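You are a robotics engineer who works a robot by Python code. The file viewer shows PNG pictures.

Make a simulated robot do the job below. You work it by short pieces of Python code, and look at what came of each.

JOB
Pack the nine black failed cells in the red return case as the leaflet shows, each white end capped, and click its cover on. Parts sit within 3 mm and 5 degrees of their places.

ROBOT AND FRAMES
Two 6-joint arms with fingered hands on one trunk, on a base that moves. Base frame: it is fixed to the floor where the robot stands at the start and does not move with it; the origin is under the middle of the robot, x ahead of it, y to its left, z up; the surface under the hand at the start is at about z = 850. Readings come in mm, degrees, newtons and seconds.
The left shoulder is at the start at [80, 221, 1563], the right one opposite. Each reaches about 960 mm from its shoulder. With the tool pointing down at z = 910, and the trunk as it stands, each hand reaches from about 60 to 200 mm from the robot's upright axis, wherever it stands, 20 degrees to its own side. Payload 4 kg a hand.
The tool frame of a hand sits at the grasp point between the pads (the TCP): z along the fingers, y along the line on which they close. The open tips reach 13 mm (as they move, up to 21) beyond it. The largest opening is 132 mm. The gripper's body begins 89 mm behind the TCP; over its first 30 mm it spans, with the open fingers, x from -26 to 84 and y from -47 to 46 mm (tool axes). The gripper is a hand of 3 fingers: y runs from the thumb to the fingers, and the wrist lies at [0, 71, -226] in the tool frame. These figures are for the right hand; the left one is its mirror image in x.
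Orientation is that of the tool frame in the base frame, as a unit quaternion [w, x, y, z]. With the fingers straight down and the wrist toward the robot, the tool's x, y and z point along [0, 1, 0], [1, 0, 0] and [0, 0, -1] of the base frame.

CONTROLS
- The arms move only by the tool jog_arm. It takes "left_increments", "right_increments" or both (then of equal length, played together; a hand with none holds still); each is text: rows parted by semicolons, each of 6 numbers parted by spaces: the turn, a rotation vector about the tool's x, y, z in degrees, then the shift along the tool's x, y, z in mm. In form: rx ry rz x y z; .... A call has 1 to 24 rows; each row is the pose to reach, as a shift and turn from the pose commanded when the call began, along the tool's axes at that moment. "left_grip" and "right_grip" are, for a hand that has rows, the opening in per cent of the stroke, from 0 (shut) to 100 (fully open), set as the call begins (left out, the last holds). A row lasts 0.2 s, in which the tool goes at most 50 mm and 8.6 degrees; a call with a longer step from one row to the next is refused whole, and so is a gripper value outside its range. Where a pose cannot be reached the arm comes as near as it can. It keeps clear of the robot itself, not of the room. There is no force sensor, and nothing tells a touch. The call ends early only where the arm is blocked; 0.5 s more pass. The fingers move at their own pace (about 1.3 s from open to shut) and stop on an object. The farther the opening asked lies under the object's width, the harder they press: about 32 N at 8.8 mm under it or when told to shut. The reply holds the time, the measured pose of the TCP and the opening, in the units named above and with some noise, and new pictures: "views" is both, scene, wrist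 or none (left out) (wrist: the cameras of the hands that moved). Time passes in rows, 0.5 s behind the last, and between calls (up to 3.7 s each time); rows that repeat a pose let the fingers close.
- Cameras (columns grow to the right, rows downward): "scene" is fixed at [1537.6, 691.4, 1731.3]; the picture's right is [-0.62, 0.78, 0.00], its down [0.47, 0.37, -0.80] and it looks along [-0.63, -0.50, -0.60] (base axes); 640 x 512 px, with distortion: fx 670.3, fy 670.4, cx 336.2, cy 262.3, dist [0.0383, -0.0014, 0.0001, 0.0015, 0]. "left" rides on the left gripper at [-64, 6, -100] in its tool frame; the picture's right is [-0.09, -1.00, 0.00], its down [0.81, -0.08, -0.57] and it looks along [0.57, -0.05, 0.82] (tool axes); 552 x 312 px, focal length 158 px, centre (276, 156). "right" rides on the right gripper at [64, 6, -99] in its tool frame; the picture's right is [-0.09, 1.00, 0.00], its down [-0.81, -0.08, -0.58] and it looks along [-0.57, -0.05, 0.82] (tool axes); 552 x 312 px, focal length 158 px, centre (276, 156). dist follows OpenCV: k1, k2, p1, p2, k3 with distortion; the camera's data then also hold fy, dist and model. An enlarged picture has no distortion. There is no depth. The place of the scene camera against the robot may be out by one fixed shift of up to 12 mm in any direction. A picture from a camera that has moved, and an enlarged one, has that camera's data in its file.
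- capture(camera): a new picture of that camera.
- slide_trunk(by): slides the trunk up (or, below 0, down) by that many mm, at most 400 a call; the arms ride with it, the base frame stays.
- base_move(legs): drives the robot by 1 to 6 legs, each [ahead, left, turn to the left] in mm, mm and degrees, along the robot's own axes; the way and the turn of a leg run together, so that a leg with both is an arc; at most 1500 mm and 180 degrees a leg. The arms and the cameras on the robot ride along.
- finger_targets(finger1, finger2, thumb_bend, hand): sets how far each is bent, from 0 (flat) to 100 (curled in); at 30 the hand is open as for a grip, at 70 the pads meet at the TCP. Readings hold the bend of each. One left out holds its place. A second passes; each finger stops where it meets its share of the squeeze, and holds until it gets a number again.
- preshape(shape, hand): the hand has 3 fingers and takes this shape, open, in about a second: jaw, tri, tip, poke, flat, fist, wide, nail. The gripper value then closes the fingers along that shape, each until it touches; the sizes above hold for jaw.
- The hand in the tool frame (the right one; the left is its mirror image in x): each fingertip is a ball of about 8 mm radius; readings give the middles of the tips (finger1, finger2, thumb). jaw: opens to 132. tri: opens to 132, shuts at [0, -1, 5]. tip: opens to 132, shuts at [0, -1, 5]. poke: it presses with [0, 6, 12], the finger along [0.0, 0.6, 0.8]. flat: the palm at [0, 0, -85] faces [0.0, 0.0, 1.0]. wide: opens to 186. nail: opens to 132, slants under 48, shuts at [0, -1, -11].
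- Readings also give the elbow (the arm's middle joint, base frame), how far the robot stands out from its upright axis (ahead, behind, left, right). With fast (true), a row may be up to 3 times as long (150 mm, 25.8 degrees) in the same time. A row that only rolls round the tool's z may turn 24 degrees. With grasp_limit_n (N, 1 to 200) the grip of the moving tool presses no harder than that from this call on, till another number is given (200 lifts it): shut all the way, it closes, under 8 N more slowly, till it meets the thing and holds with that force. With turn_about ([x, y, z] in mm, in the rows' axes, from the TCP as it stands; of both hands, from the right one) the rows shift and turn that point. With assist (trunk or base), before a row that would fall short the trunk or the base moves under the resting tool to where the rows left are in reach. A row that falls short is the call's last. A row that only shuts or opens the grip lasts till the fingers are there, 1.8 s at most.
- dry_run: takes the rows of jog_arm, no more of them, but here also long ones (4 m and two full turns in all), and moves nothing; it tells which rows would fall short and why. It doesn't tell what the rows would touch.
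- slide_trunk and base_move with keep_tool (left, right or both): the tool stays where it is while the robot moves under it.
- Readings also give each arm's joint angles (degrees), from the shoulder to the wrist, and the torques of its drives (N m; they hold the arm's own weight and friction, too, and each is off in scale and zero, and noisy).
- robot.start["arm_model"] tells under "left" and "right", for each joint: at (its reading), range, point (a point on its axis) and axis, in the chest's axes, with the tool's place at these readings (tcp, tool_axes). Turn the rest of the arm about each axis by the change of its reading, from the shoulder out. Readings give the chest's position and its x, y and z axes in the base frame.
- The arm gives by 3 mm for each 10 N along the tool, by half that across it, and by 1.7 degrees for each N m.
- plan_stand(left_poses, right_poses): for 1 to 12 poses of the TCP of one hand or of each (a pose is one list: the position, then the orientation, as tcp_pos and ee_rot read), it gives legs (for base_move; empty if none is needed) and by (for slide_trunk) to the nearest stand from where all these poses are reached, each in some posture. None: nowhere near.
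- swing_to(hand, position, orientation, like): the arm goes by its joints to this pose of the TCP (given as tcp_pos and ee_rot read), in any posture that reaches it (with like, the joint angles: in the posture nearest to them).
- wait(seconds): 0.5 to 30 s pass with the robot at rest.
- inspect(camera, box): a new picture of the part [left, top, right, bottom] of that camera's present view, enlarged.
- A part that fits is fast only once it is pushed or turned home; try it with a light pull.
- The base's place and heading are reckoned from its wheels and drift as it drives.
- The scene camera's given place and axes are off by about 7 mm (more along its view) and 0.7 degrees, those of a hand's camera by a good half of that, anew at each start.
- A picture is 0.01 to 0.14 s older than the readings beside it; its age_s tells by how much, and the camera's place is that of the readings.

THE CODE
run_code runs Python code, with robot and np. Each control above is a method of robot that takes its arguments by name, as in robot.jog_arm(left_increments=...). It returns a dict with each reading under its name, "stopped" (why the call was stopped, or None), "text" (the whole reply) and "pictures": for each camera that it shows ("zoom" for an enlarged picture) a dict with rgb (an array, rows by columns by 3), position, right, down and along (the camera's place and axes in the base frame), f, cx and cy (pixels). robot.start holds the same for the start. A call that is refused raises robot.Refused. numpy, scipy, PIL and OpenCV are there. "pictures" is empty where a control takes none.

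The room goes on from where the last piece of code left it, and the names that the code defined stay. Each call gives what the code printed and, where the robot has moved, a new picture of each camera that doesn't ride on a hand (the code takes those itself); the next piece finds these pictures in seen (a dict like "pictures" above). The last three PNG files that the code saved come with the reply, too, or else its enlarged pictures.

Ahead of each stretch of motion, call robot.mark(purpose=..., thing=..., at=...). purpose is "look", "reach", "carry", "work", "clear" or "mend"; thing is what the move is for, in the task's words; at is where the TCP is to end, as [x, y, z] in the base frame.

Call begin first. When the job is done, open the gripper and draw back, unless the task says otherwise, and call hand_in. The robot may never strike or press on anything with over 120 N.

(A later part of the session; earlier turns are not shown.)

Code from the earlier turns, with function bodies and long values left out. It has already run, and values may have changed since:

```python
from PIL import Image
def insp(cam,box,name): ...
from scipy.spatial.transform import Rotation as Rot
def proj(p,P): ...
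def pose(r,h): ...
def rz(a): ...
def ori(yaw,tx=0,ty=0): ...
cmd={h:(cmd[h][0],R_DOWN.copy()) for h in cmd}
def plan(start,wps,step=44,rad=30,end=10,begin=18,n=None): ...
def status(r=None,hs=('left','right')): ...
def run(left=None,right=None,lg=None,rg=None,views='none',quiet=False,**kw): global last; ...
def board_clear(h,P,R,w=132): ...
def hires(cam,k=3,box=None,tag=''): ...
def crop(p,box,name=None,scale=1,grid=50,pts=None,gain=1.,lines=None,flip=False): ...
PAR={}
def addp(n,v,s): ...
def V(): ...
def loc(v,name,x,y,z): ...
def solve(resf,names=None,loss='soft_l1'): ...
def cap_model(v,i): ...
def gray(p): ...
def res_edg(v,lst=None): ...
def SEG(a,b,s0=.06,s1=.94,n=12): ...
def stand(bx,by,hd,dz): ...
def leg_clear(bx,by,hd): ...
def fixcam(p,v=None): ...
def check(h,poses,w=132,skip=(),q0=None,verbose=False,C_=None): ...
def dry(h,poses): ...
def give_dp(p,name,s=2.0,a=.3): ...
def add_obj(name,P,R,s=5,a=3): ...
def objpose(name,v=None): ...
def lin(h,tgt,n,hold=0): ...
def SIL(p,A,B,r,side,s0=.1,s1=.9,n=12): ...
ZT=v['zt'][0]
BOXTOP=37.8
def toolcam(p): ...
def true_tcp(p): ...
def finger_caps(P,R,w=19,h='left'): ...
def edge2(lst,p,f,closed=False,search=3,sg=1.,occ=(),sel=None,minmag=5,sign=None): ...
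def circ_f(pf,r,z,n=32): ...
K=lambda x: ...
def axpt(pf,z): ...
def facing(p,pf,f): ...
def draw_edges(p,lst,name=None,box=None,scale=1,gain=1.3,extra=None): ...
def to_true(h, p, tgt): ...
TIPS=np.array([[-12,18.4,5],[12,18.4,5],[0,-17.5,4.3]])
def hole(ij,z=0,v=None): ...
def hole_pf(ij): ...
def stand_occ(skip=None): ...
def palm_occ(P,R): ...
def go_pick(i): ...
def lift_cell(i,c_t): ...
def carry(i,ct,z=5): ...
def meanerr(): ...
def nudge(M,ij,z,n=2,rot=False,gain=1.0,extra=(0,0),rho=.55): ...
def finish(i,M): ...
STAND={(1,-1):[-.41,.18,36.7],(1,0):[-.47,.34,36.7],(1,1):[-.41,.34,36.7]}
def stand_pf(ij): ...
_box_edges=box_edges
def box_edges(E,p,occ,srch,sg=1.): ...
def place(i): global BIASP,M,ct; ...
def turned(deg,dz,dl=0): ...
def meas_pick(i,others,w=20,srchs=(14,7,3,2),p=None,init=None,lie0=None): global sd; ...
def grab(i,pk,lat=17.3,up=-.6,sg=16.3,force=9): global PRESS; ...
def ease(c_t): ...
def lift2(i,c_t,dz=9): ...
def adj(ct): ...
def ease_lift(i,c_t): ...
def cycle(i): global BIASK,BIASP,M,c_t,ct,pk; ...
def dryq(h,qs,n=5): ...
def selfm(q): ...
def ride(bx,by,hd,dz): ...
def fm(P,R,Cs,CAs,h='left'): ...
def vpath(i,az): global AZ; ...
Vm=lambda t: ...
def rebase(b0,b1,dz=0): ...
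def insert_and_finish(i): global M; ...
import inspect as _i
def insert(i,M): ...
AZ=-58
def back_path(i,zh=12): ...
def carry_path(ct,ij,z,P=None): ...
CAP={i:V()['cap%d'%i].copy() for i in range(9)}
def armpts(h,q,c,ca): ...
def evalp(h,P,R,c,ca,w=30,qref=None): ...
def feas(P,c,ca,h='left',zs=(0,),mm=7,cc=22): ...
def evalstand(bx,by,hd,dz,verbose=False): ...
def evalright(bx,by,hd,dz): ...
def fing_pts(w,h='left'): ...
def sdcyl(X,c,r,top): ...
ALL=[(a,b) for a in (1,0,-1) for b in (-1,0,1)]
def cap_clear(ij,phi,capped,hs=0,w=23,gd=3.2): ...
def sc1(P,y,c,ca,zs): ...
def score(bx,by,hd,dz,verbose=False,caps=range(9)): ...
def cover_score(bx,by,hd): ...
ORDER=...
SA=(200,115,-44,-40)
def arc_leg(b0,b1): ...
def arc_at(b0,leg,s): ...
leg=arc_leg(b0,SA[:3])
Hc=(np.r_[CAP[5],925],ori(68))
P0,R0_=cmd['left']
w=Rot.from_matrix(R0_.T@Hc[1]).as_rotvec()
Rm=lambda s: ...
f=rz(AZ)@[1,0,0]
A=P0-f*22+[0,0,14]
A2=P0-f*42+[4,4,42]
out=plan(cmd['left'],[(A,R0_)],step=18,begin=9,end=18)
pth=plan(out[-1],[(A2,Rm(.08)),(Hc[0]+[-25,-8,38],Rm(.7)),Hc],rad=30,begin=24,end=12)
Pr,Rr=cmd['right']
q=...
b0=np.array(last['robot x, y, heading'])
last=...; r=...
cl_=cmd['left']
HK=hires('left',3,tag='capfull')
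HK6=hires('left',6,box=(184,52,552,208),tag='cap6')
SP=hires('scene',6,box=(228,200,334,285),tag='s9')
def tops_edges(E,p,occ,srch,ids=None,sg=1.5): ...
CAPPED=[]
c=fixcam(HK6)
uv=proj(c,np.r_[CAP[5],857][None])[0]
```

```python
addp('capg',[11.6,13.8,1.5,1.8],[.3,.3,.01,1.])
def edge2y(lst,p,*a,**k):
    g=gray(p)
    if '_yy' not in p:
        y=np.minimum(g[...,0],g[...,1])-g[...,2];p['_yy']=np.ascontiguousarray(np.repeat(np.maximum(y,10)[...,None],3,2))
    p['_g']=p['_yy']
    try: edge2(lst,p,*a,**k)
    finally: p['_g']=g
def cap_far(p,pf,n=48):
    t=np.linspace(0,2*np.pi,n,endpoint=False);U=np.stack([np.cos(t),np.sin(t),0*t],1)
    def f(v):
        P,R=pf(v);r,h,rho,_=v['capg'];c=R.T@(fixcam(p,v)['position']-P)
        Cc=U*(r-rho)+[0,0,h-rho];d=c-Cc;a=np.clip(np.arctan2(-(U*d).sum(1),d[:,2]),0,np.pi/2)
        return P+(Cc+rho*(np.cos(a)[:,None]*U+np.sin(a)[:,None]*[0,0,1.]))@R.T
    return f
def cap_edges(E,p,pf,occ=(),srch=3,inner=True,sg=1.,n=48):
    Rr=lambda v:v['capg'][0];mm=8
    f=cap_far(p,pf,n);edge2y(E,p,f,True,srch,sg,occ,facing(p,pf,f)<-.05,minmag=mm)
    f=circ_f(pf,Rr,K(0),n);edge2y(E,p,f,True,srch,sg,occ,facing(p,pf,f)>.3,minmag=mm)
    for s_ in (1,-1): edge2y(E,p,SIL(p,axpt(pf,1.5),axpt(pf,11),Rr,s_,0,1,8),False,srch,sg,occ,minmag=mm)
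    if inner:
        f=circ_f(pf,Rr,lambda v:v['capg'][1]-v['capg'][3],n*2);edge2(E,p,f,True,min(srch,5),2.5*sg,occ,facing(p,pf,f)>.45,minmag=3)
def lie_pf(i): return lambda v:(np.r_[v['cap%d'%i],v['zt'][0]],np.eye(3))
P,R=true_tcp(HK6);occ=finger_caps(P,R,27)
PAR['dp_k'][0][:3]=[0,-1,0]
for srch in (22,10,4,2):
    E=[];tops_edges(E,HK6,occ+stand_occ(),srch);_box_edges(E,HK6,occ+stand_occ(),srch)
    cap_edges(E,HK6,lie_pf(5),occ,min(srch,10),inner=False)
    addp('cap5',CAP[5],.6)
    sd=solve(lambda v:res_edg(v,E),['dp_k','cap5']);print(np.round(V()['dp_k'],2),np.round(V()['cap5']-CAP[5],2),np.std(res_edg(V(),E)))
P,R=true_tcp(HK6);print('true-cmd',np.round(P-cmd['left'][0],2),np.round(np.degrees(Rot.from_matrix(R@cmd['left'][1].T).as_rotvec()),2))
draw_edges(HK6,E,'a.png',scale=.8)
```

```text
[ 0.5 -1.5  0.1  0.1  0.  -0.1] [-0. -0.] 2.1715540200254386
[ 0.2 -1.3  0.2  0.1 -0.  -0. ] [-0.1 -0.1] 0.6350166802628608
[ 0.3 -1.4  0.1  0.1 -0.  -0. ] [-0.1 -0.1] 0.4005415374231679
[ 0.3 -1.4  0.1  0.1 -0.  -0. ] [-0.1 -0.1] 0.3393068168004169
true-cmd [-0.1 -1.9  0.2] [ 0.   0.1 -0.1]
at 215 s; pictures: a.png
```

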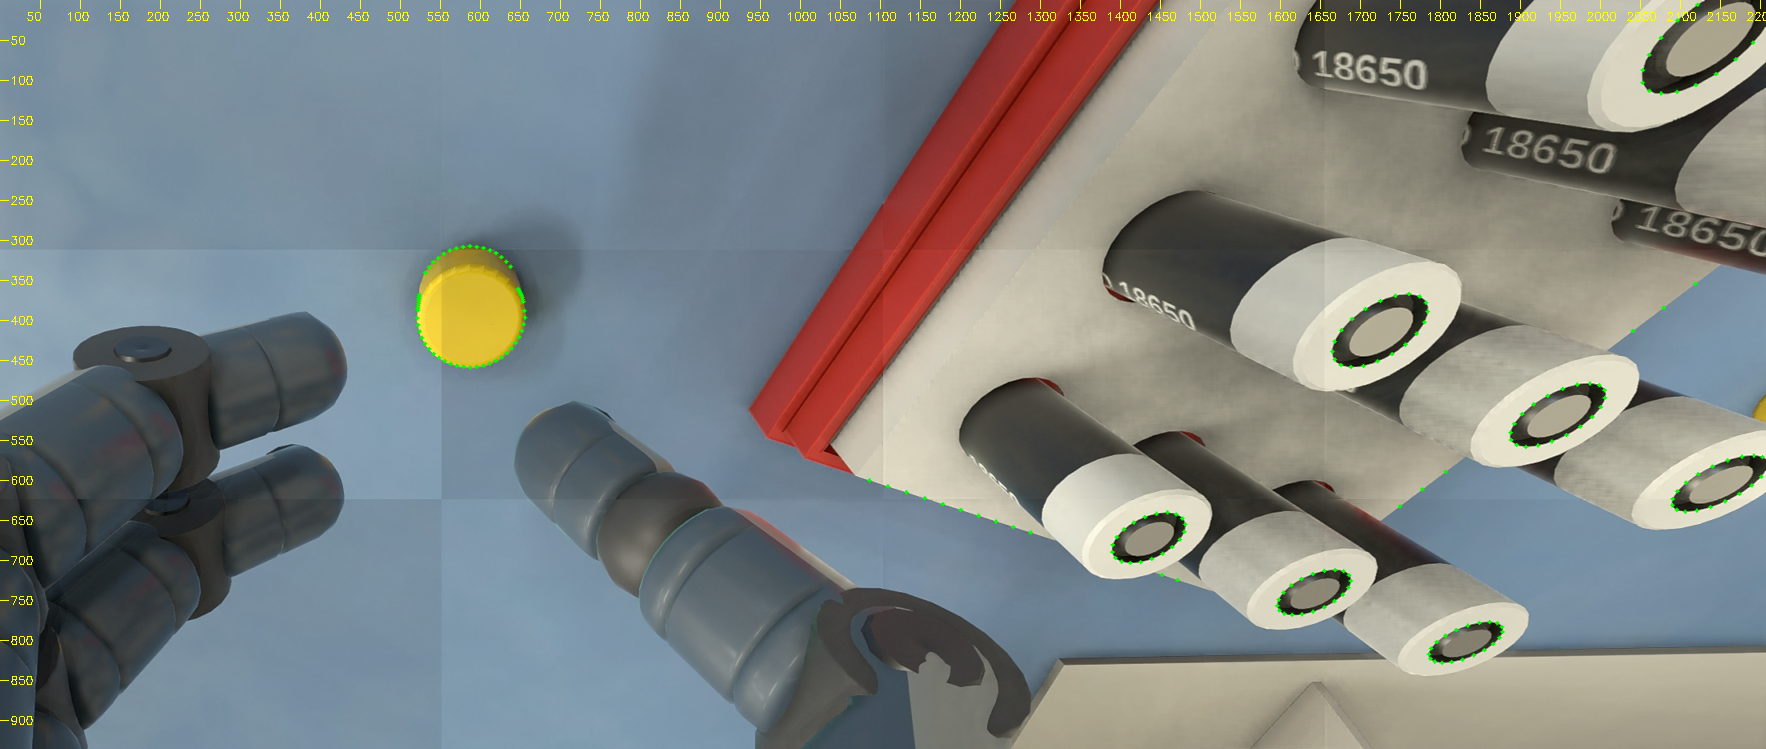

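```python
HC1=hires('left',6,box=(236,90,328,142),tag='cap1tile');HC1['dp']='dp_k'
HC1['position']=HK6['position'];HC1['right'],HC1['down'],HC1['along']=HK6['right'],HK6['down'],HK6['along']
SC5=insp and None
uv=proj(fixcam(SP)|dict(f=670.3,cx=336.2,cy=262.3),np.r_[CAP[5],857][None])[0];print(uv)
SC5=hires('scene',6,box=(274,248,380,333),tag='scap5')
for srch in (4,3,2):
    E=[];tops_edges(E,HK6,occ+stand_occ(),srch);_box_edges(E,HK6,occ+stand_occ(),srch)
    cap_edges(E,HC1,lie_pf(5),(),srch+1);cap_edges(E,SC5,lie_pf(5),(),srch,inner=False)
    addp('cap5',CAP[5],.6)
    sd=solve(lambda v:res_edg(v,E),['dp_k','cap5','capg']);print(np.round(V()['dp_k'],2),np.round(V()['cap5']-CAP[5],2),V()['capg'].round(2).tolist(),sd['capg'].round(2).tolist(),np.std(res_edg(V(),E)))
print(TIPS)
draw_edges(HC1,E,'a.png',scale=2);draw_edges(SC5,E,'b.png',box=(220,150,420,350),scale=3)
```

```text
[327.  290.7]
[ 0.3 -1.4  0.1  0.1 -0.  -0.1] [-0.1 -0.2] [11.63, 13.76, 1.5, 1.45] [0.03, 0.14, 0.01, 0.33] 0.388088901924853
[ 0.3 -1.4  0.1  0.1 -0.  -0.1] [-0.1 -0.2] [11.62, 13.79, 1.5, 1.46] [0.03, 0.14, 0.01, 0.33] 0.3833156646465953
[ 0.3 -1.4  0.1  0.1 -0.  -0.1] [-0.1 -0.2] [11.63, 13.76, 1.5, 1.56] [0.03, 0.14, 0.01, 0.32] 0.32183900741654287
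[[-12.   18.4   5. ]
 [ 12.   18.4   5. ]
 [  0.  -17.5   4.3]]
at 215 s; pictures: a.png, b.png
```

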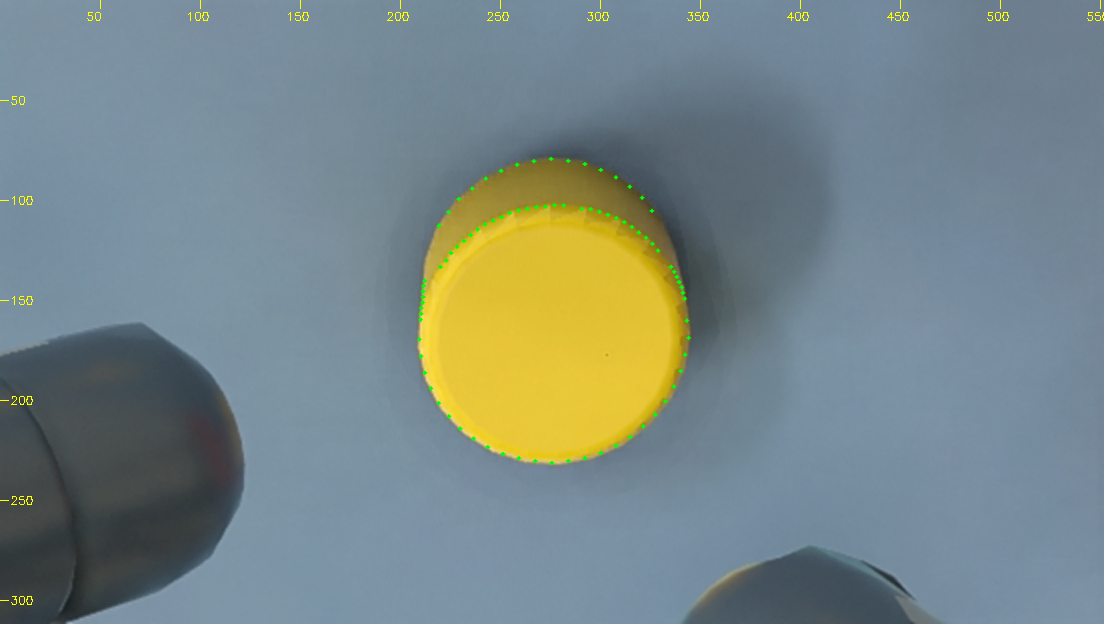

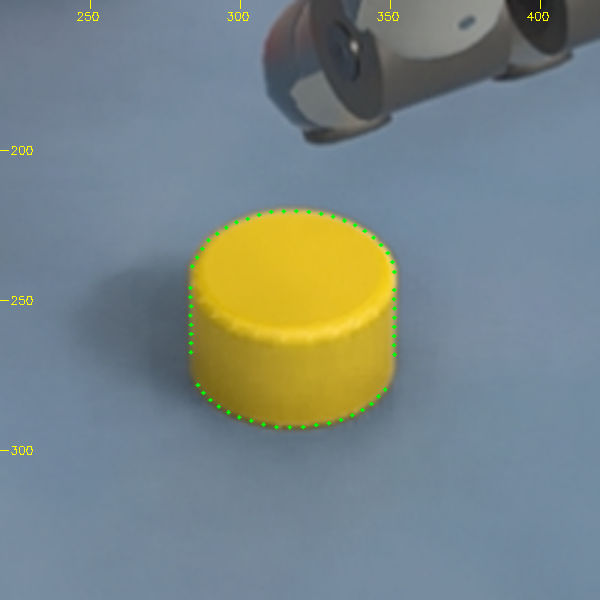

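```python
PAR['capg'][2]=PAR['capg'][0].copy();CAPG=V()['capg'].copy();CH=CAPG[1]
CAP[5]=V()['cap5'].copy()
GH=10.4;CY=2.5
def cap_grip(i,psi): 
    R=ori(psi);return np.r_[CAP[i],ZT+GH]-R@[0,CY,4.75],R
def meas_lie(i,w=27,box=None,srchs=(20,9,4,2),sz=.6,verbose=True):
    global sd
    t=toolcam(dict(h='left',f=158.,cx=276.,cy=156.,rgb=None));P,R=cmd['left']
    uv=proj(t,(R.T@(np.r_[CAP[i],ZT+7]-P-BIASC))[None])[0];x0,y0=int(uv[0]-46),int(uv[1]-26)
    p=hires('left',6,box=(x0,y0,x0+92,y0+52),tag='lie%d'%i);give_dp(p,'pick',1.,.1);PAR['dp_pick'][1][:3]=[3,3,sz]
    PAR['dp_pick'][0][:3]=DPC;PAR['dp_pick'][2][:3]=DPC;addp('cap%d'%i,CAP[i],.01)
    for srch in srchs:
        occ=finger_caps(*true_tcp(p),w);E=[];cap_edges(E,p,lie_pf(i),occ,srch,inner=srch<5)
        sd=solve(lambda v:res_edg(v,E),['dp_pick'])
    P,R=true_tcp(p);ct_=R.T@(np.r_[CAP[i],ZT]-P);r_=res_edg(V(),E)
    if verbose: print('cap bottom in tool',np.round(ct_,2).tolist(),'dp',np.round(V()['dp_pick'][:3],2).tolist(),'true-cmd',np.round(P-cmd['left'][0],1).tolist(),'res %.2f n %d'%(np.std(r_),len(r_)))
    return p,E,ct_
DPC=V()['dp_k'][:3].copy();BIASC=true_tcp(HK6)[0]-cmd['left'][0]
G=cap_grip(5,68);T=to_true('left',HK6,G)
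pth=plan(cmd['left'],[(T[0]+[0,0,20],T[1]),(T[0]+[0,0,3],T[1])],step=22,rad=10,begin=14,end=6)+[T]
print(len(pth));run(left=pth)
pk,E,c0_=meas_lie(5);draw_edges(pk,E,'a.png',scale=2)
```

```text
5
t 216.8 stopped None chest [201.3, 114.8, 1521.3] base [202.9, 116.1, -43.2]
left [710.4  26.3 864.9] err [ 0.9 -0.6 -0.4] [-0.1 -0.   0.1] w 26.7 q [21.6, -4.4, 0.0, 91.8, 40.1, -88.1, 88.0]
cap bottom in tool [0.84, 3.44, 15.68] dp [-0.01, -1.27, -0.36] true-cmd [0.3, -3.1, 0.7] res 0.35 n 78
at 217 s; pictures: scene, a.png
```

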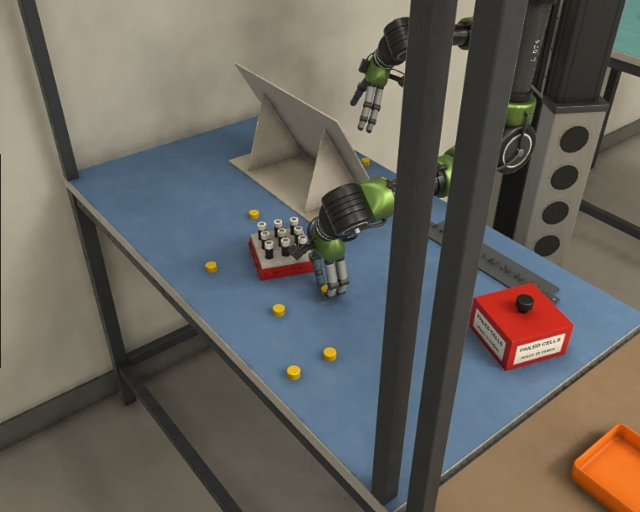

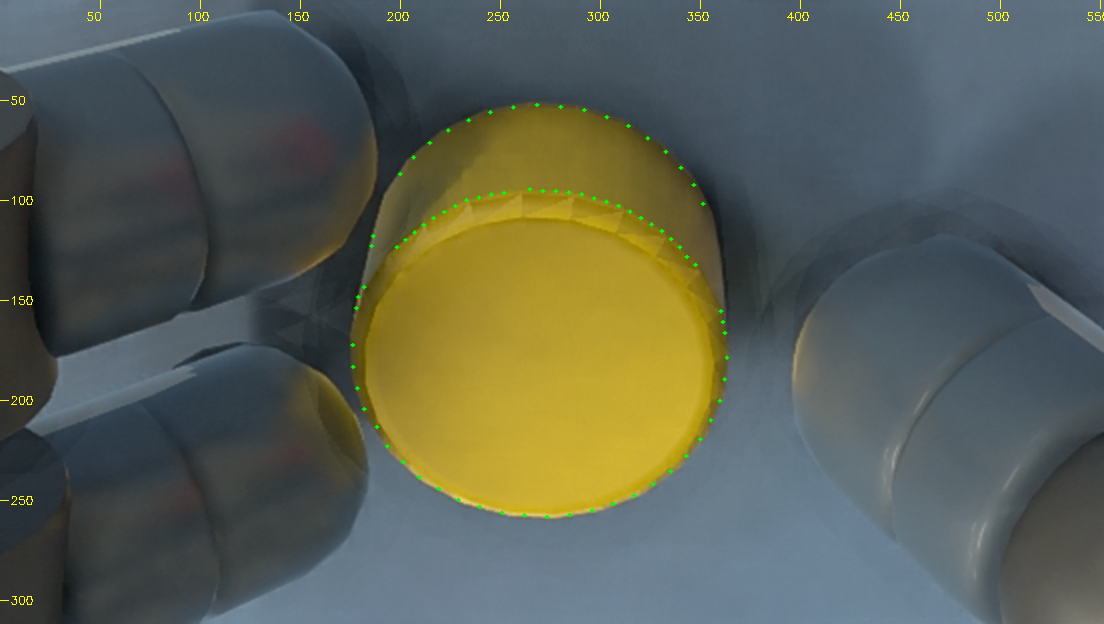

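```python
def cap_pf(v): return objpose('capo',v)
def meas_capheld(c0,w=18,srchs=(10,5,3,2),sz=.7,p=None,verbose=True):
    # c0: (bottom centre, rotation) in the tool frame
    global sd
    p=p or hires('left',6,box=(230,116,322,168),tag='capheld');give_dp(p,'held',.01,.01)
    P,R=true_tcp(p);add_obj('capo',P+R@c0[0],R@c0[1],2,4);PAR['capo'][1][2]=sz
    for srch in srchs:
        occ=[(a,b,r-.6) for a,b,r in finger_caps(P,R,w)];E=[];cap_edges(E,p,cap_pf,occ,srch,inner=srch<6)
        sd=solve(lambda v:res_edg(v,E),['capo'])
    Pc,Rc=objpose('capo');c=(R.T@(Pc-P),R.T@Rc);u=c[1][:,2];r_=res_edg(V(),E)
    if verbose: print('held: bottom in tool',np.round(c[0],2).tolist(),'tilt x %.2f y %.2f'%tuple(np.degrees(u[:2])),'res %.2f n %d'%(np.std(r_),len(r_)),'sd',np.round(sd['capo'],2).tolist())
    return c,p,E
UPT=np.diag([1,-1,-1.])
robot.mark(purpose='work',thing='yellow cap 1',at=list(map(float,cmd['left'][0])))
r=run(left=[cmd['left']],lg=0,grasp_limit_n=7,quiet=True);print('closed',r['left_grip_width'],r['left_fingertips'])
cc_,ph,E=meas_capheld((c0_,UPT));draw_edges(ph,E,'a.png',scale=2)
```

```text
closed 16.2 [[-12.8, 16.1, 5.7], [12.6, 17.5, 5.0], [0.1, -16.2, 4.3]]
held: bottom in tool [0.77, 3.69, 15.16] tilt x -0.45 y -0.44 res 0.41 n 51 sd [0.16, 0.09, 0.21, 0.62, 0.55, 3.99]
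at 219 s; pictures: scene, a.png
```

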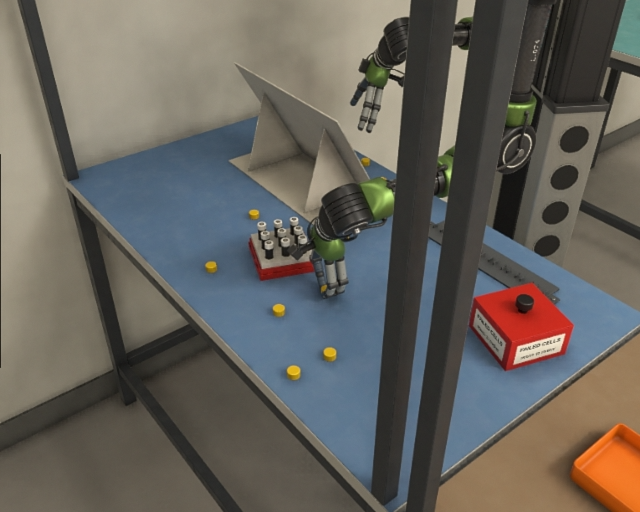

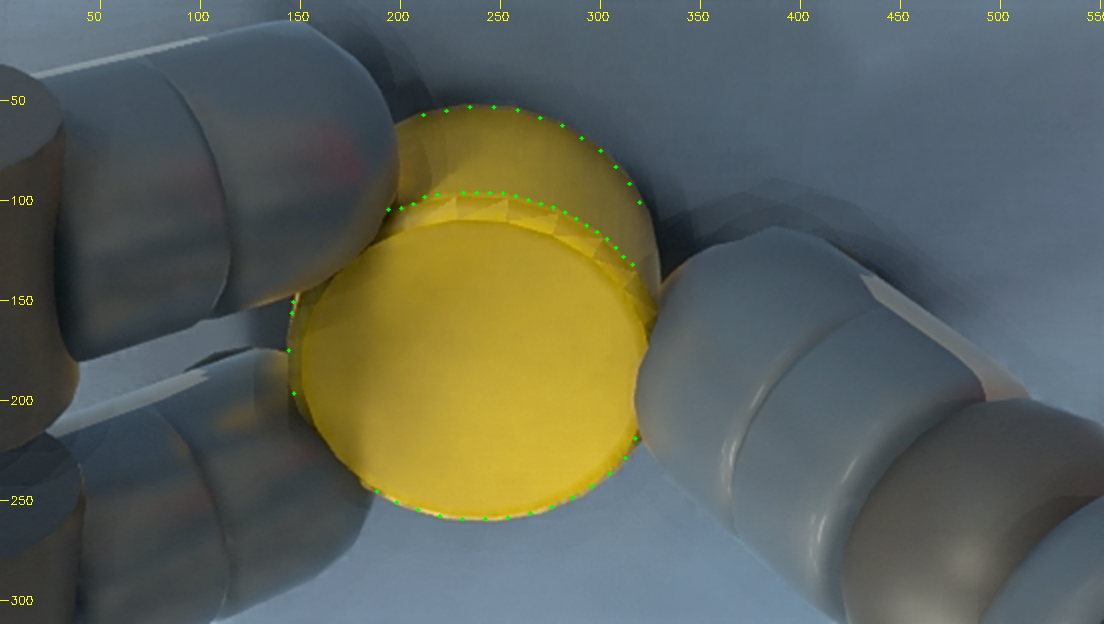

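```python
def ctop(ij,v=None): return hole(ij,0,v)+STAND[ij]
def cap_put_pose(c,ij,z,psi):
    # tool pose with the cap upright and its rim z over the cell's top
    R=ori(psi);u=R@c[1][:,2];w=np.cross(u,[0,0,1.]);R=Rot.from_rotvec(w*.8).as_matrix()@R
    return ctop(ij)+[0,0,z]-R@c[0],R
def cap_carry_path(c,ij,psi,z=3.5,via=(),P=None,zc=13):
    P0,R0_=P or cmd['left'];H=cap_put_pose(c,ij,z,psi);H=(H[0]-BIAST,H[1])
    y0=np.degrees(np.arctan2(R0_[1,1],R0_[0,1]))
    d=H[0]-P0;d[2]=0;L=np.linalg.norm(d);d/=L;zt=H[0][2]+zc
    pts=[P0+[0,0,24]]+([np.array(x,float) for x in via] if via else [np.r_[(P0+d*min(max(L-105,12),.55*L))[:2],zt+4]])+[np.r_[(H[0]-d*5)[:2],zt+3],H[0]+[0,0,5]]
    s=np.r_[0,np.cumsum(np.linalg.norm(np.diff(np.array(pts),axis=0),axis=1))];s=np.clip(s/s[-2],0,1)
    wps=[(p,ori(y0+(psi-y0)*k) if k<1 else H[1]) for p,k in zip(pts,s)]
    return plan((P0,R0_),wps,rad=22,begin=7,end=7)+[(H[0]+[0,0,2],H[1]),H]
def over_cells(pth,c=None,w=18,skip=None):
    X0,r=fing_pts(w)
    if c is not None:
        t=np.linspace(0,2*np.pi,12,endpoint=False);X0=np.vstack([X0,c[0]+11.7*np.stack([np.cos(t),np.sin(t),0*t],1)]);r=np.r_[r,np.zeros(12)]
    o=[]
    for (Pa,Ra),(Pb,Rb) in zip([cmd['left']]+pth[:-1],pth):
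        m=99
        for s in (.33,.66,1):
            X=Pa+(Pb-Pa)*s+BIAST+X0@Rb.T
            m=min([m]+[(sdcyl(X,ctop(k),11.7 if k in CAPPED else 9.1,ctop(k)[2]+(2.2 if k in CAPPED else 0))-r).min() for k in ALL if k!=skip])
        o.append(round(m))
    return o
BIAST=np.array([0.,-2.4,.3])
CAPS_LEFT=[i for i in range(9) if i!=5]
ij,psi=ORDER[0][0],55
pth=cap_carry_path(cc_,ij,psi);check('left',pth,w=17,skip=('tray',),verbose=True);print(over_cells(pth,cc_));dry('left',pth)
```

```text
0 [709.2  26.4 880.2] [ 21.2  -3.9   0.   93.5  40.  -89.8  89.8] 25
1 [701.4  11.1 906.4] [ 18.5  -4.1   0.   98.   40.  -92.4  93.6] 23
2 [688.3 -14.8 934.4] [ 13.9  -3.6   0.  102.2  40.1 -94.7  98.1] 20
3 [673.6 -43.5 957.7] [  8.9  -2.4   0.  104.8  40.1 -96.1 102.3] 19
4 [655.8 -78.7 959.9] [  3.   -0.9   0.  103.5  39.7 -94.1 104.8] 21
5 [ 641.4 -106.9  959.6] [ -1.5   0.7   0.  101.7  39.4 -92.3 106.4] 23
6 [ 631.8 -125.8  956.4] [ -4.3   1.9   0.   99.8  39.1 -90.7 107.1] 24
7 [ 628.5 -132.2  948.3] [ -5.3   2.2   0.   98.1  39.  -89.1 106.8] 26
8 [ 628.5 -132.2  945.3] [ -5.3   2.2   0.   97.6  39.  -88.8 106.5] 26
9 [ 628.5 -132.2  943.3] [ -5.3   2.1   0.   97.3  39.  -88.5 106.2] 27
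rows 10 margins [25, 23, 20, 19, 21, 23, 24, 26, 26, 27] maxdq 6
clear {'table': (16, 0)}
[51, 34, 17, 16, 19, 20, 17, 9, 6, 4]
every row is in reach
at 219 s; pictures: scene
```

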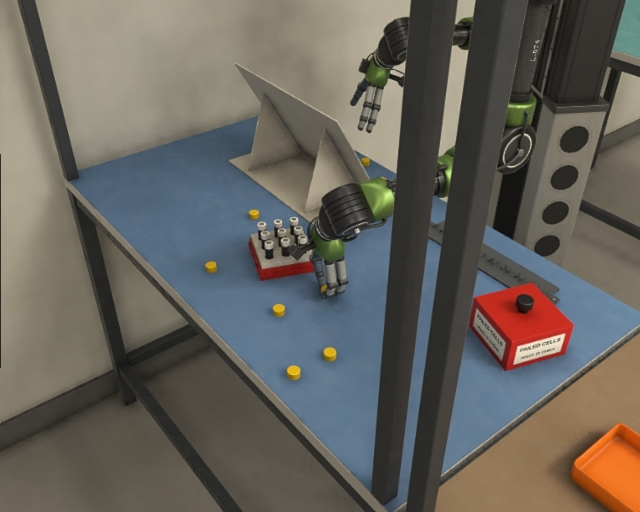

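```python
SEAT={}
def so_pf(ij): return lambda v:(ctop(ij,v)+np.r_[v['so%d%d'%ij],0],np.eye(3))
def capon_pf(ij): return lambda v:(ctop(ij,v)+np.r_[v['so%d%d'%ij],SEAT[ij]],np.eye(3))
def cells_occ(skip=None):
    o=[]
    for k in ALL:
        if k==skip: continue
        T=ctop(k)
        if k in CAPPED: o+=[(T-[0,0,40],T-[0,0,12],10.),(T+[0,0,SEAT[k]+5.5],T+[0,0,SEAT[k]+8.3],13.6)]
        else: o+=[(T-[0,0,40],T-[0,0,5],10.6)]
    return o
def tray_edges(E,p,occ,srch,ij=None,capocc=()):
    for k in ALL:
        o=list(occ)+cells_occ(k)+list(capocc);pf=so_pf(k)
        if k in CAPPED: cap_edges(E,p,capon_pf(k),o,srch,inner=False,sg=1.5,n=24);continue
        edge2(E,p,circ_f(pf,K(5.1),K(0),20),True,srch,1.2,o,minmag=15)
        f=circ_f(pf,K(9.1),K(-10.8),32 if k==ij else 20);edge2(E,p,f,True,srch,1.2,o,facing(p,pf,f)>.35,minmag=15)
    o=list(occ)+cells_occ()+list(capocc)
    cn=lambda a,b:(lambda v:loc(v,'box',57*a,57*b,BOXTOP))
    for a_,b_ in ([((1,-1),(-1,-1))] if p['h']=='scene' else [((1,-1),(-1,-1)),((1,1),(1,-1)),((-1,-1),(-1,1)),((-1,1),(1,1))]):
        edge2(E,p,SEG(cn(*a_),cn(*b_),.03,.97,20),False,min(srch,8),2.,o,minmag=12)
SON=['so%d%d'%k for k in ALL]
def meas_capput(c,ij,w=16.5,held=True,pics=None,verbose=True):
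    global sd,DPT
    HP,SP=pics or (hires('left',6,box=(138,64,414,220),tag='cput'),hires('scene',6,box=(228,190,334,275),tag='scput'))
    give_dp(HP,'put',1.5,.15);PAR['dp_put'][0][:3]=DPT;PAR['dp_put'][2][:3]=DPT
    PAR['box'][2]=PAR['box'][0].copy();PAR['box'][1][:]=[.15,.15,.1]
    for k in ALL: addp('so%d%d'%k,[0,0],1. if k==ij else .2)
    for srch in (16,7,3):
        P,R=true_tcp(HP);B=P+R@c[0] if held else ctop(ij)+[0,0,c];u=R@c[1][:,2] if held else np.array([0,0,1.])
        occ=finger_caps(P,R,w);co=[(B+u*5.5,B+u*8.3,13.6)];E=[]
        tray_edges(E,HP,occ,srch,ij,co);tray_edges(E,SP,occ+palm_occ(P,R),3,ij,co)
        sd=solve(lambda v:res_edg(v,E),['dp_put','box']+(SON if srch<10 else []))
    P,R=true_tcp(HP);E0=E
    if held: add_obj('capo',P+R@c[0],R@c[1],1.5,3);PAR['capo'][1][2]=.6
    else: add_obj('capo',ctop(ij)+[0,0,c],np.eye(3),1,3);PAR['capo'][1][2]=4
    for srch in ((6,3,2) if held else (24,12,5,2)):
        E=list(E0);occ=[(a,b,r-.5) for a,b,r in finger_caps(P,R,w)]+cells_occ(ij)
        cap_edges(E,HP,cap_pf,occ,srch,inner=srch<6);cap_edges(E,SP,cap_pf,[(a,b,r+1) for a,b,r in occ]+palm_occ(P,R),max(srch*.5,2.5),inner=False,sg=.8)
        sd=solve(lambda v:res_edg(v,E),['dp_put','capo']+SON)
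    v=V();P,R=true_tcp(HP);Pc,Rc=objpose('capo');T=so_pf(ij)(v)[0];off=Pc-T;u=Rc[:,2];c2=(R.T@(Pc-P),R.T@Rc);r_=res_edg(v,E)
    DPT=.6*DPT+.4*v['dp_put'][:3]
    if verbose: print('rim vs cell top',np.round(off,2).tolist(),'tilt',np.round(np.degrees(u[:2]),1).tolist(),'| in tool',np.round(c2[0],2).tolist(),'| cell off',np.round(v['so%d%d'%ij],2).tolist(),'res %.2f n %d'%(np.std(r_),len(r_)),'sd',np.round(sd['capo'][:3],2).tolist(),'true-cmd',np.round(P-cmd['left'][0],1).tolist(),'box',np.round(v['box'],1).tolist())
    return dict(ct=c2,B=Pc,u=u,off=off,T=T,HP=HP,SP=SP,E=E,tcp=(P,R))
def show_cap(M,a='a.png'):
    i1=draw_edges(M['HP'],M['E'],None,box=(330,60,1330,860),gain=1.2);i2=draw_edges(M['SP'],M['E'],None,box=(110,40,510,440),scale=2,gain=1.2)
    Image.fromarray(np.hstack([i1,i2])).save(a)
DPT=DPC.copy()
robot.mark(purpose='carry',thing='yellow cap 1',at=list(map(float,cap_put_pose(cc_,ij,-8,psi)[0])))
run(left=pth,quiet=True);print(last['stopped'],last['left_grip_width'])
M=meas_capput(cc_,ij);show_cap(M)
```

```text
None 15.9
rim vs cell top [-0.14, 0.46, 3.64] tilt [-1.5, -0.7] | in tool [0.61, 3.79, 15.15] | cell off [0.09, -0.11] res 0.21 n 425 sd [0.13, 0.13, 0.14] true-cmd [-0.2, -2.0, 0.4] box [680.2, -122.6, -34.5]
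at 221 s; pictures: scene, a.png
```

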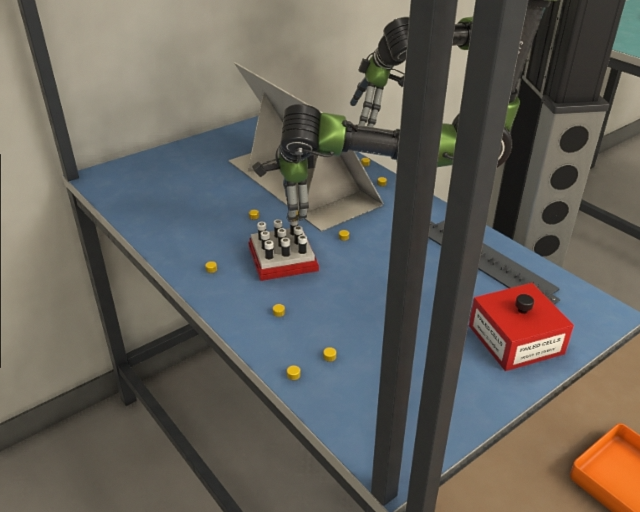

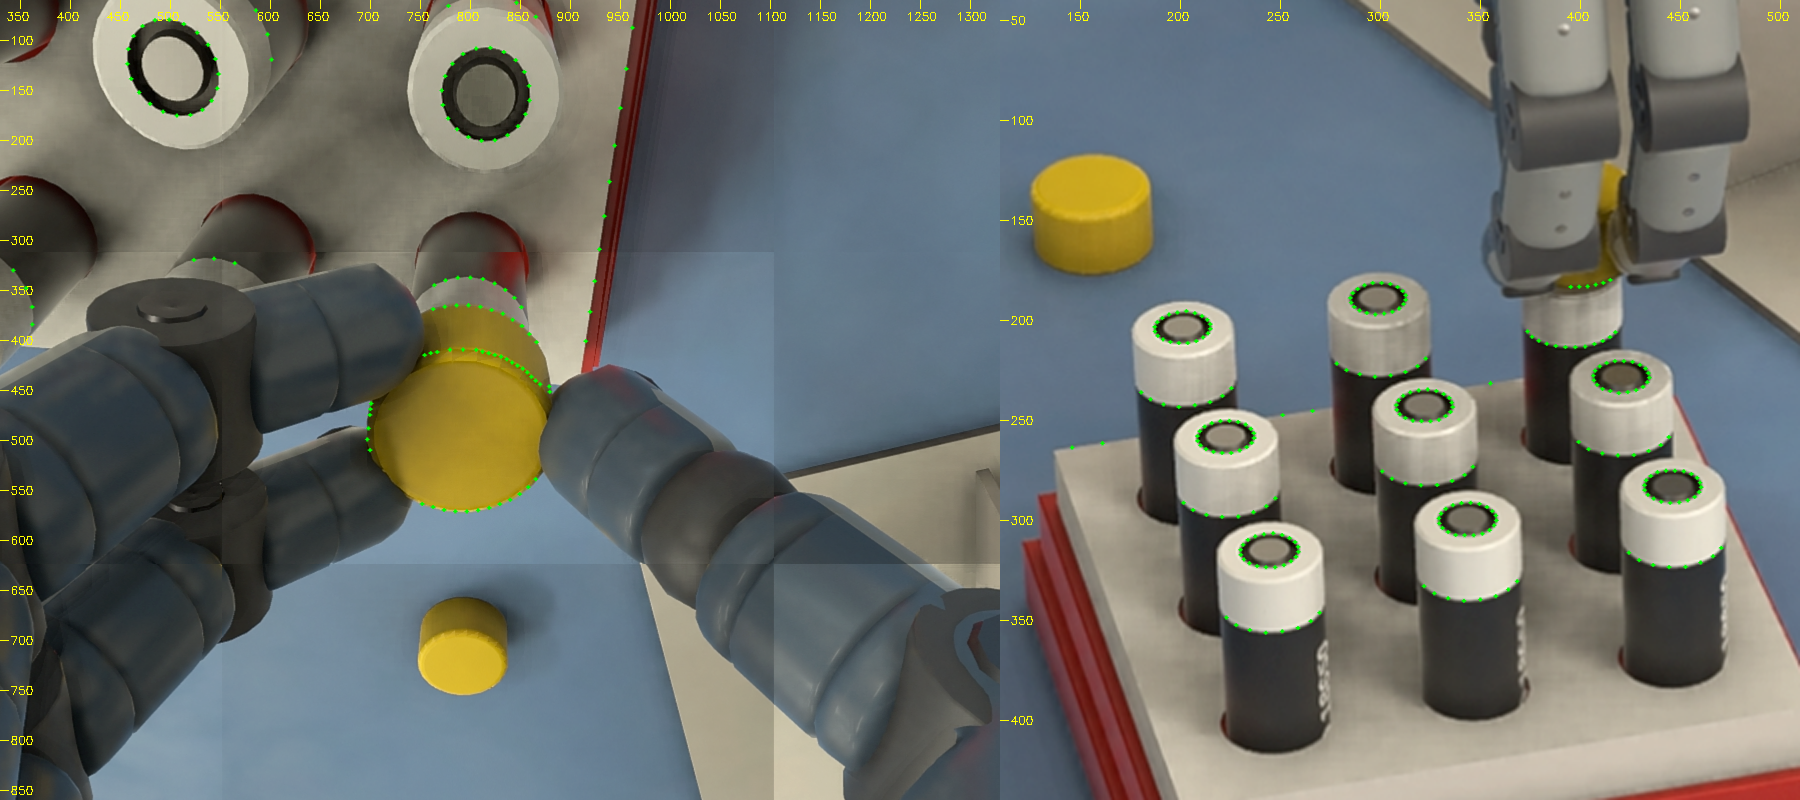

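```python
ERC=[]
def mec():
    w=.8**np.arange(len(ERC))[::-1];return (np.array(ERC)*w[:,None]).sum(0)/w.sum()
def cap_move(M,ij,z,n=3,rho=.4,meas=True):
    e=M['tcp'][0]-cmd['left'][0];ERC.append(e)
    d=M['T']+[0,0,z]-M['B']+(1-rho)*(e-mec());P0,R0_=cmd['left'];T=(P0+d,R0_)
    rows=[(np.r_[T[0][:2],p[0][2]],T[1]) for p in lin('left',T,n)]
    run(left=rows,quiet=True);print('   asked',np.round(d,2).tolist(),last['stopped'],'w',last['left_grip_width'])
    if meas: return meas_capput(M['ct'],ij)
ERC.append(np.array([0,-2.4,.4]))
M=cap_move(M,ij,-3,n=3);show_cap(M)
```

```text
asked [0.08, -0.36, -6.63] None w 15.9
rim vs cell top [0.24, -0.48, -3.12] tilt [-1.5, -1.2] | in tool [0.65, 3.92, 14.94] | cell off [-0.97, -1.25] res 0.23 n 405 sd [0.14, 0.13, 0.14] true-cmd [-1.0, -4.0, 0.1] box [680.2, -122.6, -34.5]
at 222 s; pictures: scene, a.png
```

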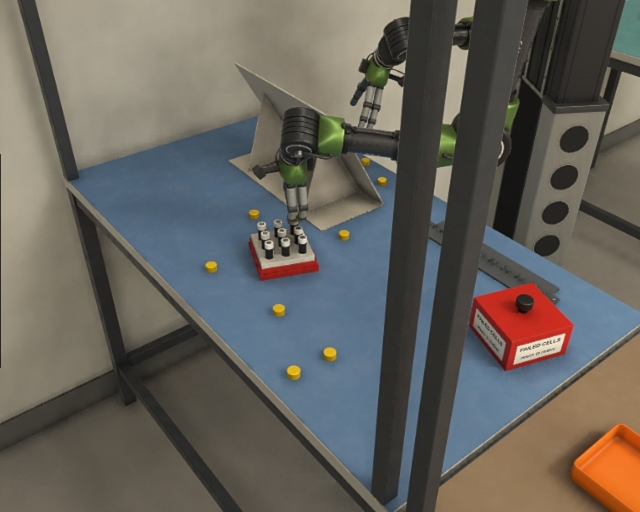

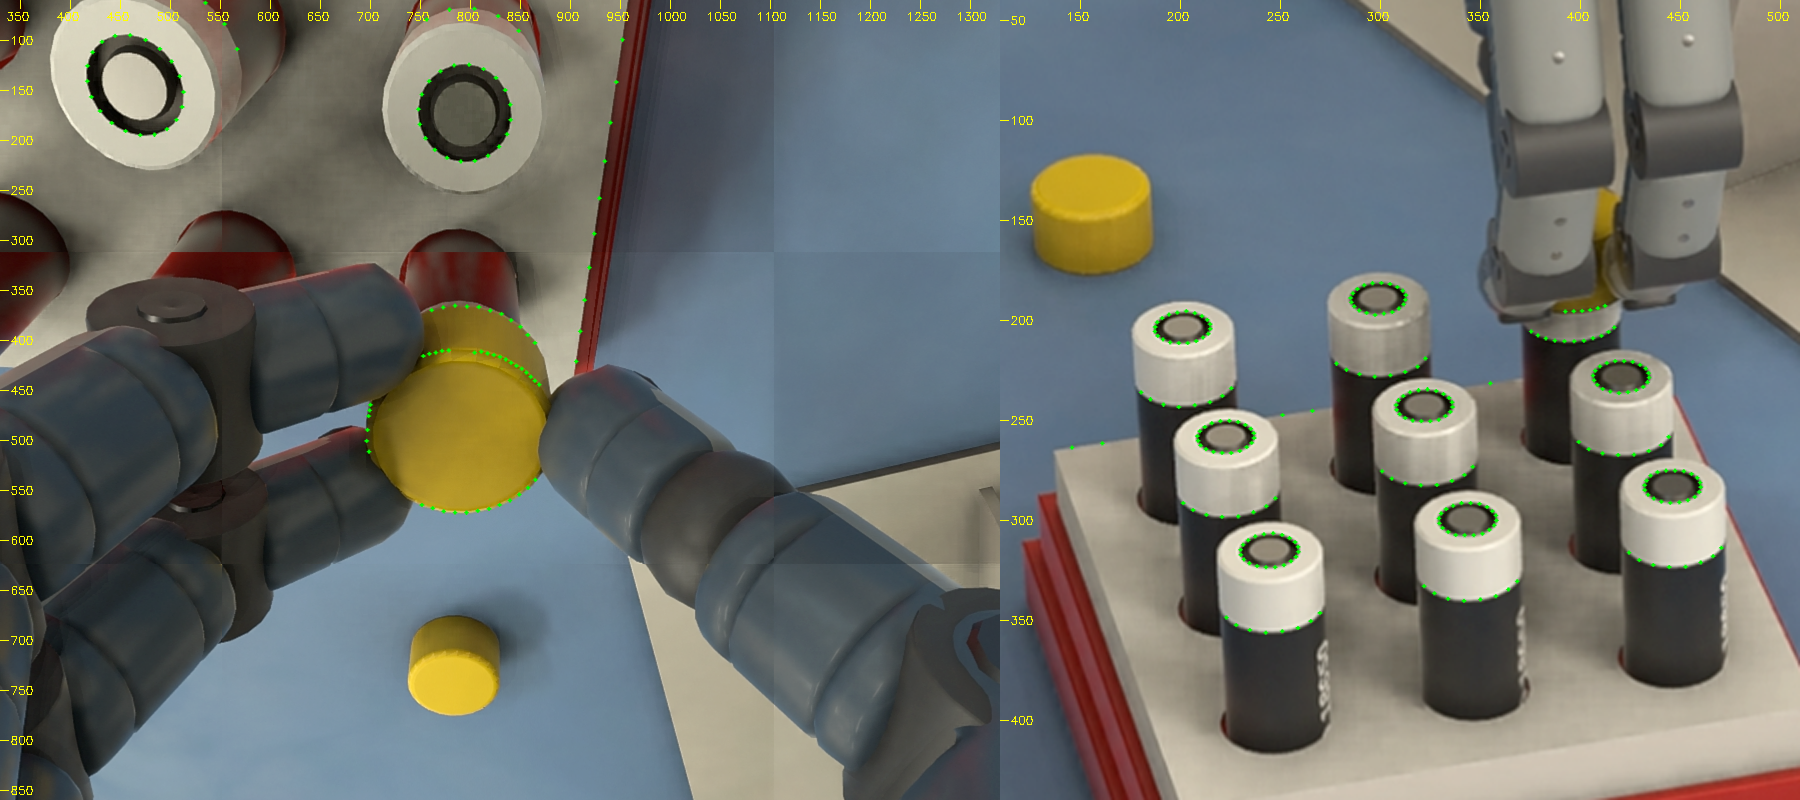

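```python
M['T']=hole(ij,36.8)
M=cap_move(M,ij,-7,n=2,rho=.25)
if M['off'][2]<-5.5:
    robot.mark(purpose='clear',thing='yellow cap 1',at=list(map(float,cmd['left'][0]+[0,0,25])))
    run(left=[cmd['left']],lg=22.5/1.32,quiet=True);print(last['left_grip_width'])
    M1=M;M=meas_capput(-9,ij,w=23,held=False)
show_cap(M)
```

```text
asked [0.42, 0.49, -4.08] None w 15.9
rim vs cell top [-0.02, 0.06, -6.8] tilt [-1.7, -1.0] | in tool [0.58, 3.93, 14.9] | cell off [-0.0, 0.0] res 0.24 n 387 sd [0.14, 0.14, 0.14] true-cmd [-0.8, -2.6, 0.5] box [680.2, -122.6, -34.5]
21.7
rim vs cell top [-0.39, -0.5, -9.41] tilt [0.3, 0.5] | in tool [0.46, 3.49, 17.08] | cell off [-0.0, 0.0] res 0.25 n 398 sd [0.13, 0.13, 0.19] true-cmd [-1.0, -2.7, 0.0] box [680.2, -122.6, -34.5]
at 224 s; pictures: scene, a.png
```

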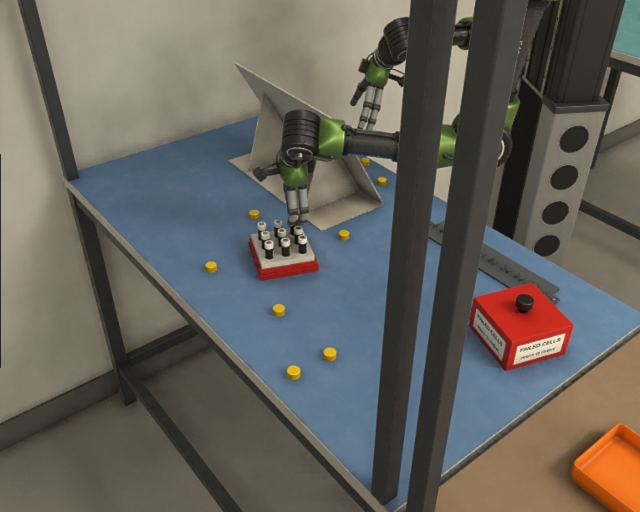

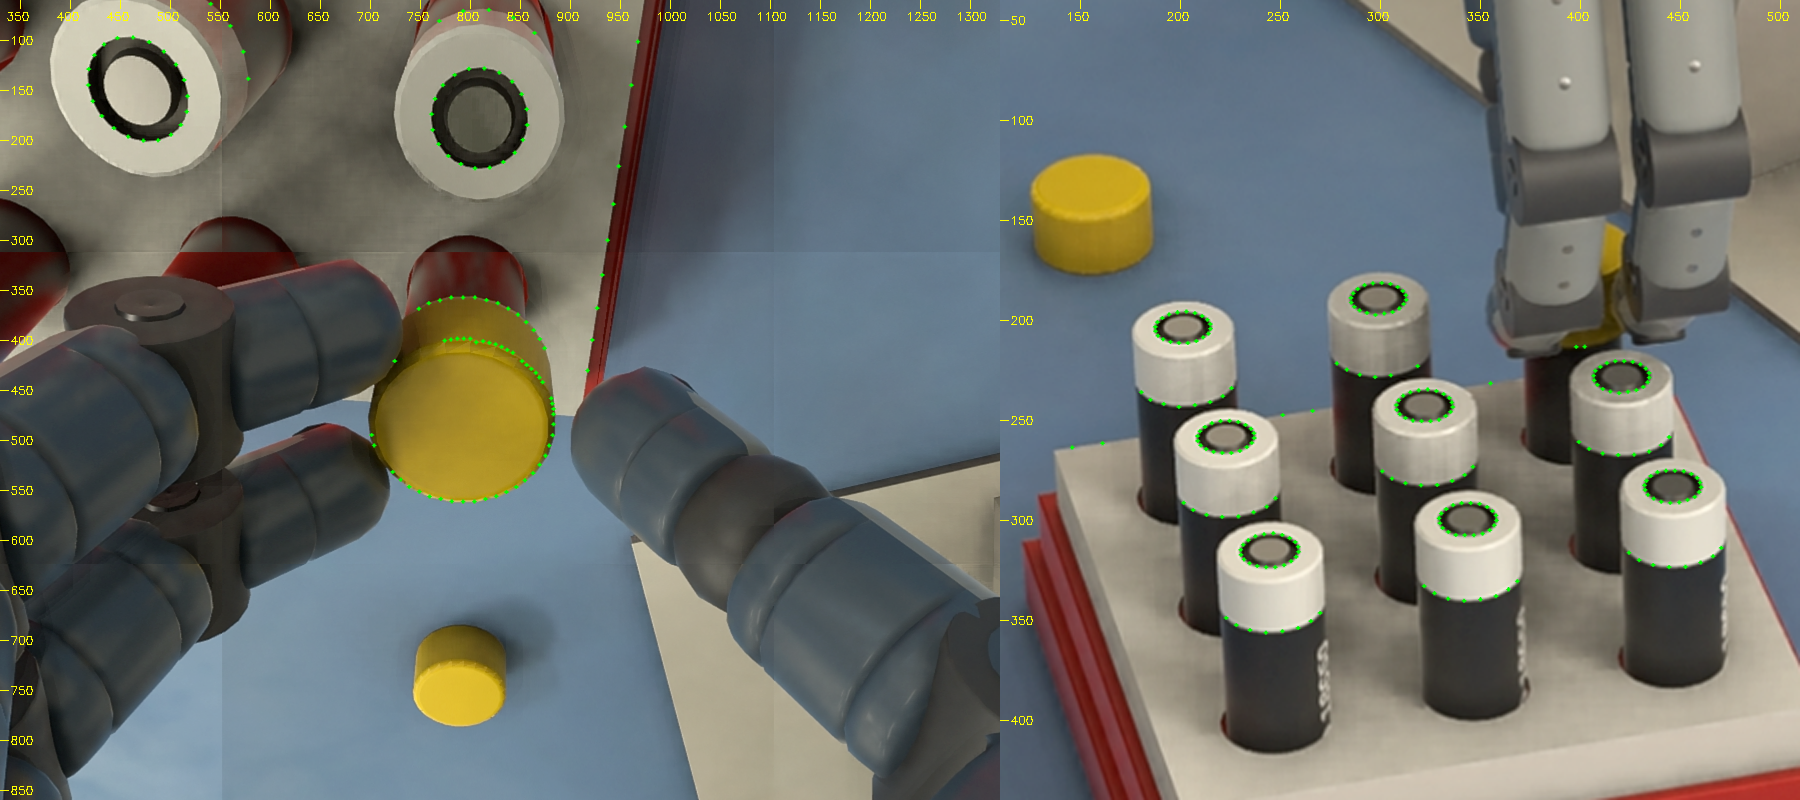

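```python
Mrel=M
P,R=M['tcp'];ERC.append(P-cmd['left'][0])
top=M['B']+[0,0,CH];Rc_=cmd['left'][1]
def press_pose(top,z,R): return top+[0,0,7.9+z]-R@[0,4.2,4.75]-mec(),R
robot.mark(purpose='work',thing='yellow cap 1',at=list(map(float,press_pose(top,-2,Rc_)[0])))
P0=cmd['left'][0];Hh=press_pose(top,3.5,Rc_)
run(left=[(P0+[0,0,6],Rc_),Hh],quiet=True)
run(left=[Hh,Hh]+[press_pose(top,z,Rc_) for z in (1,-1,-3,-4.5,-6)],lg=0,grasp_limit_n=20)
print(last['left_fingertips'],last['left_joint torques'])
M=meas_capput(-10,ij,w=2,held=False);show_cap(M)
```

```text
t 227.8 stopped None chest [201.2, 114.4, 1522.5] base [203.0, 116.1, -43.2]
left [ 628.4 -133.7  940.9] err [ 0.5 -1.3  5.1] [-0.3 -0.  -0.2] w 0.0 q [-5.7, 1.3, 0.0, 97.8, 39.0, -87.8, 106.0]
[[-12.4, 2.6, 3.6], [11.9, 1.5, 4.0], [-1.1, -0.5, 1.6]] [-1.07, 4.08, -0.14, 3.76, 0.35, 0.28, 0.14]
rim vs cell top [0.61, 0.11, -9.27] tilt [-1.7, -1.3] | in tool [0.34, 5.42, 24.75] | cell off [0.0, -0.0] res 0.23 n 381 sd [0.16, 0.13, 0.24] true-cmd [-0.2, -3.2, 4.7] box [680.1, -122.6, -34.5]
at 228 s; pictures: scene, a.png
```

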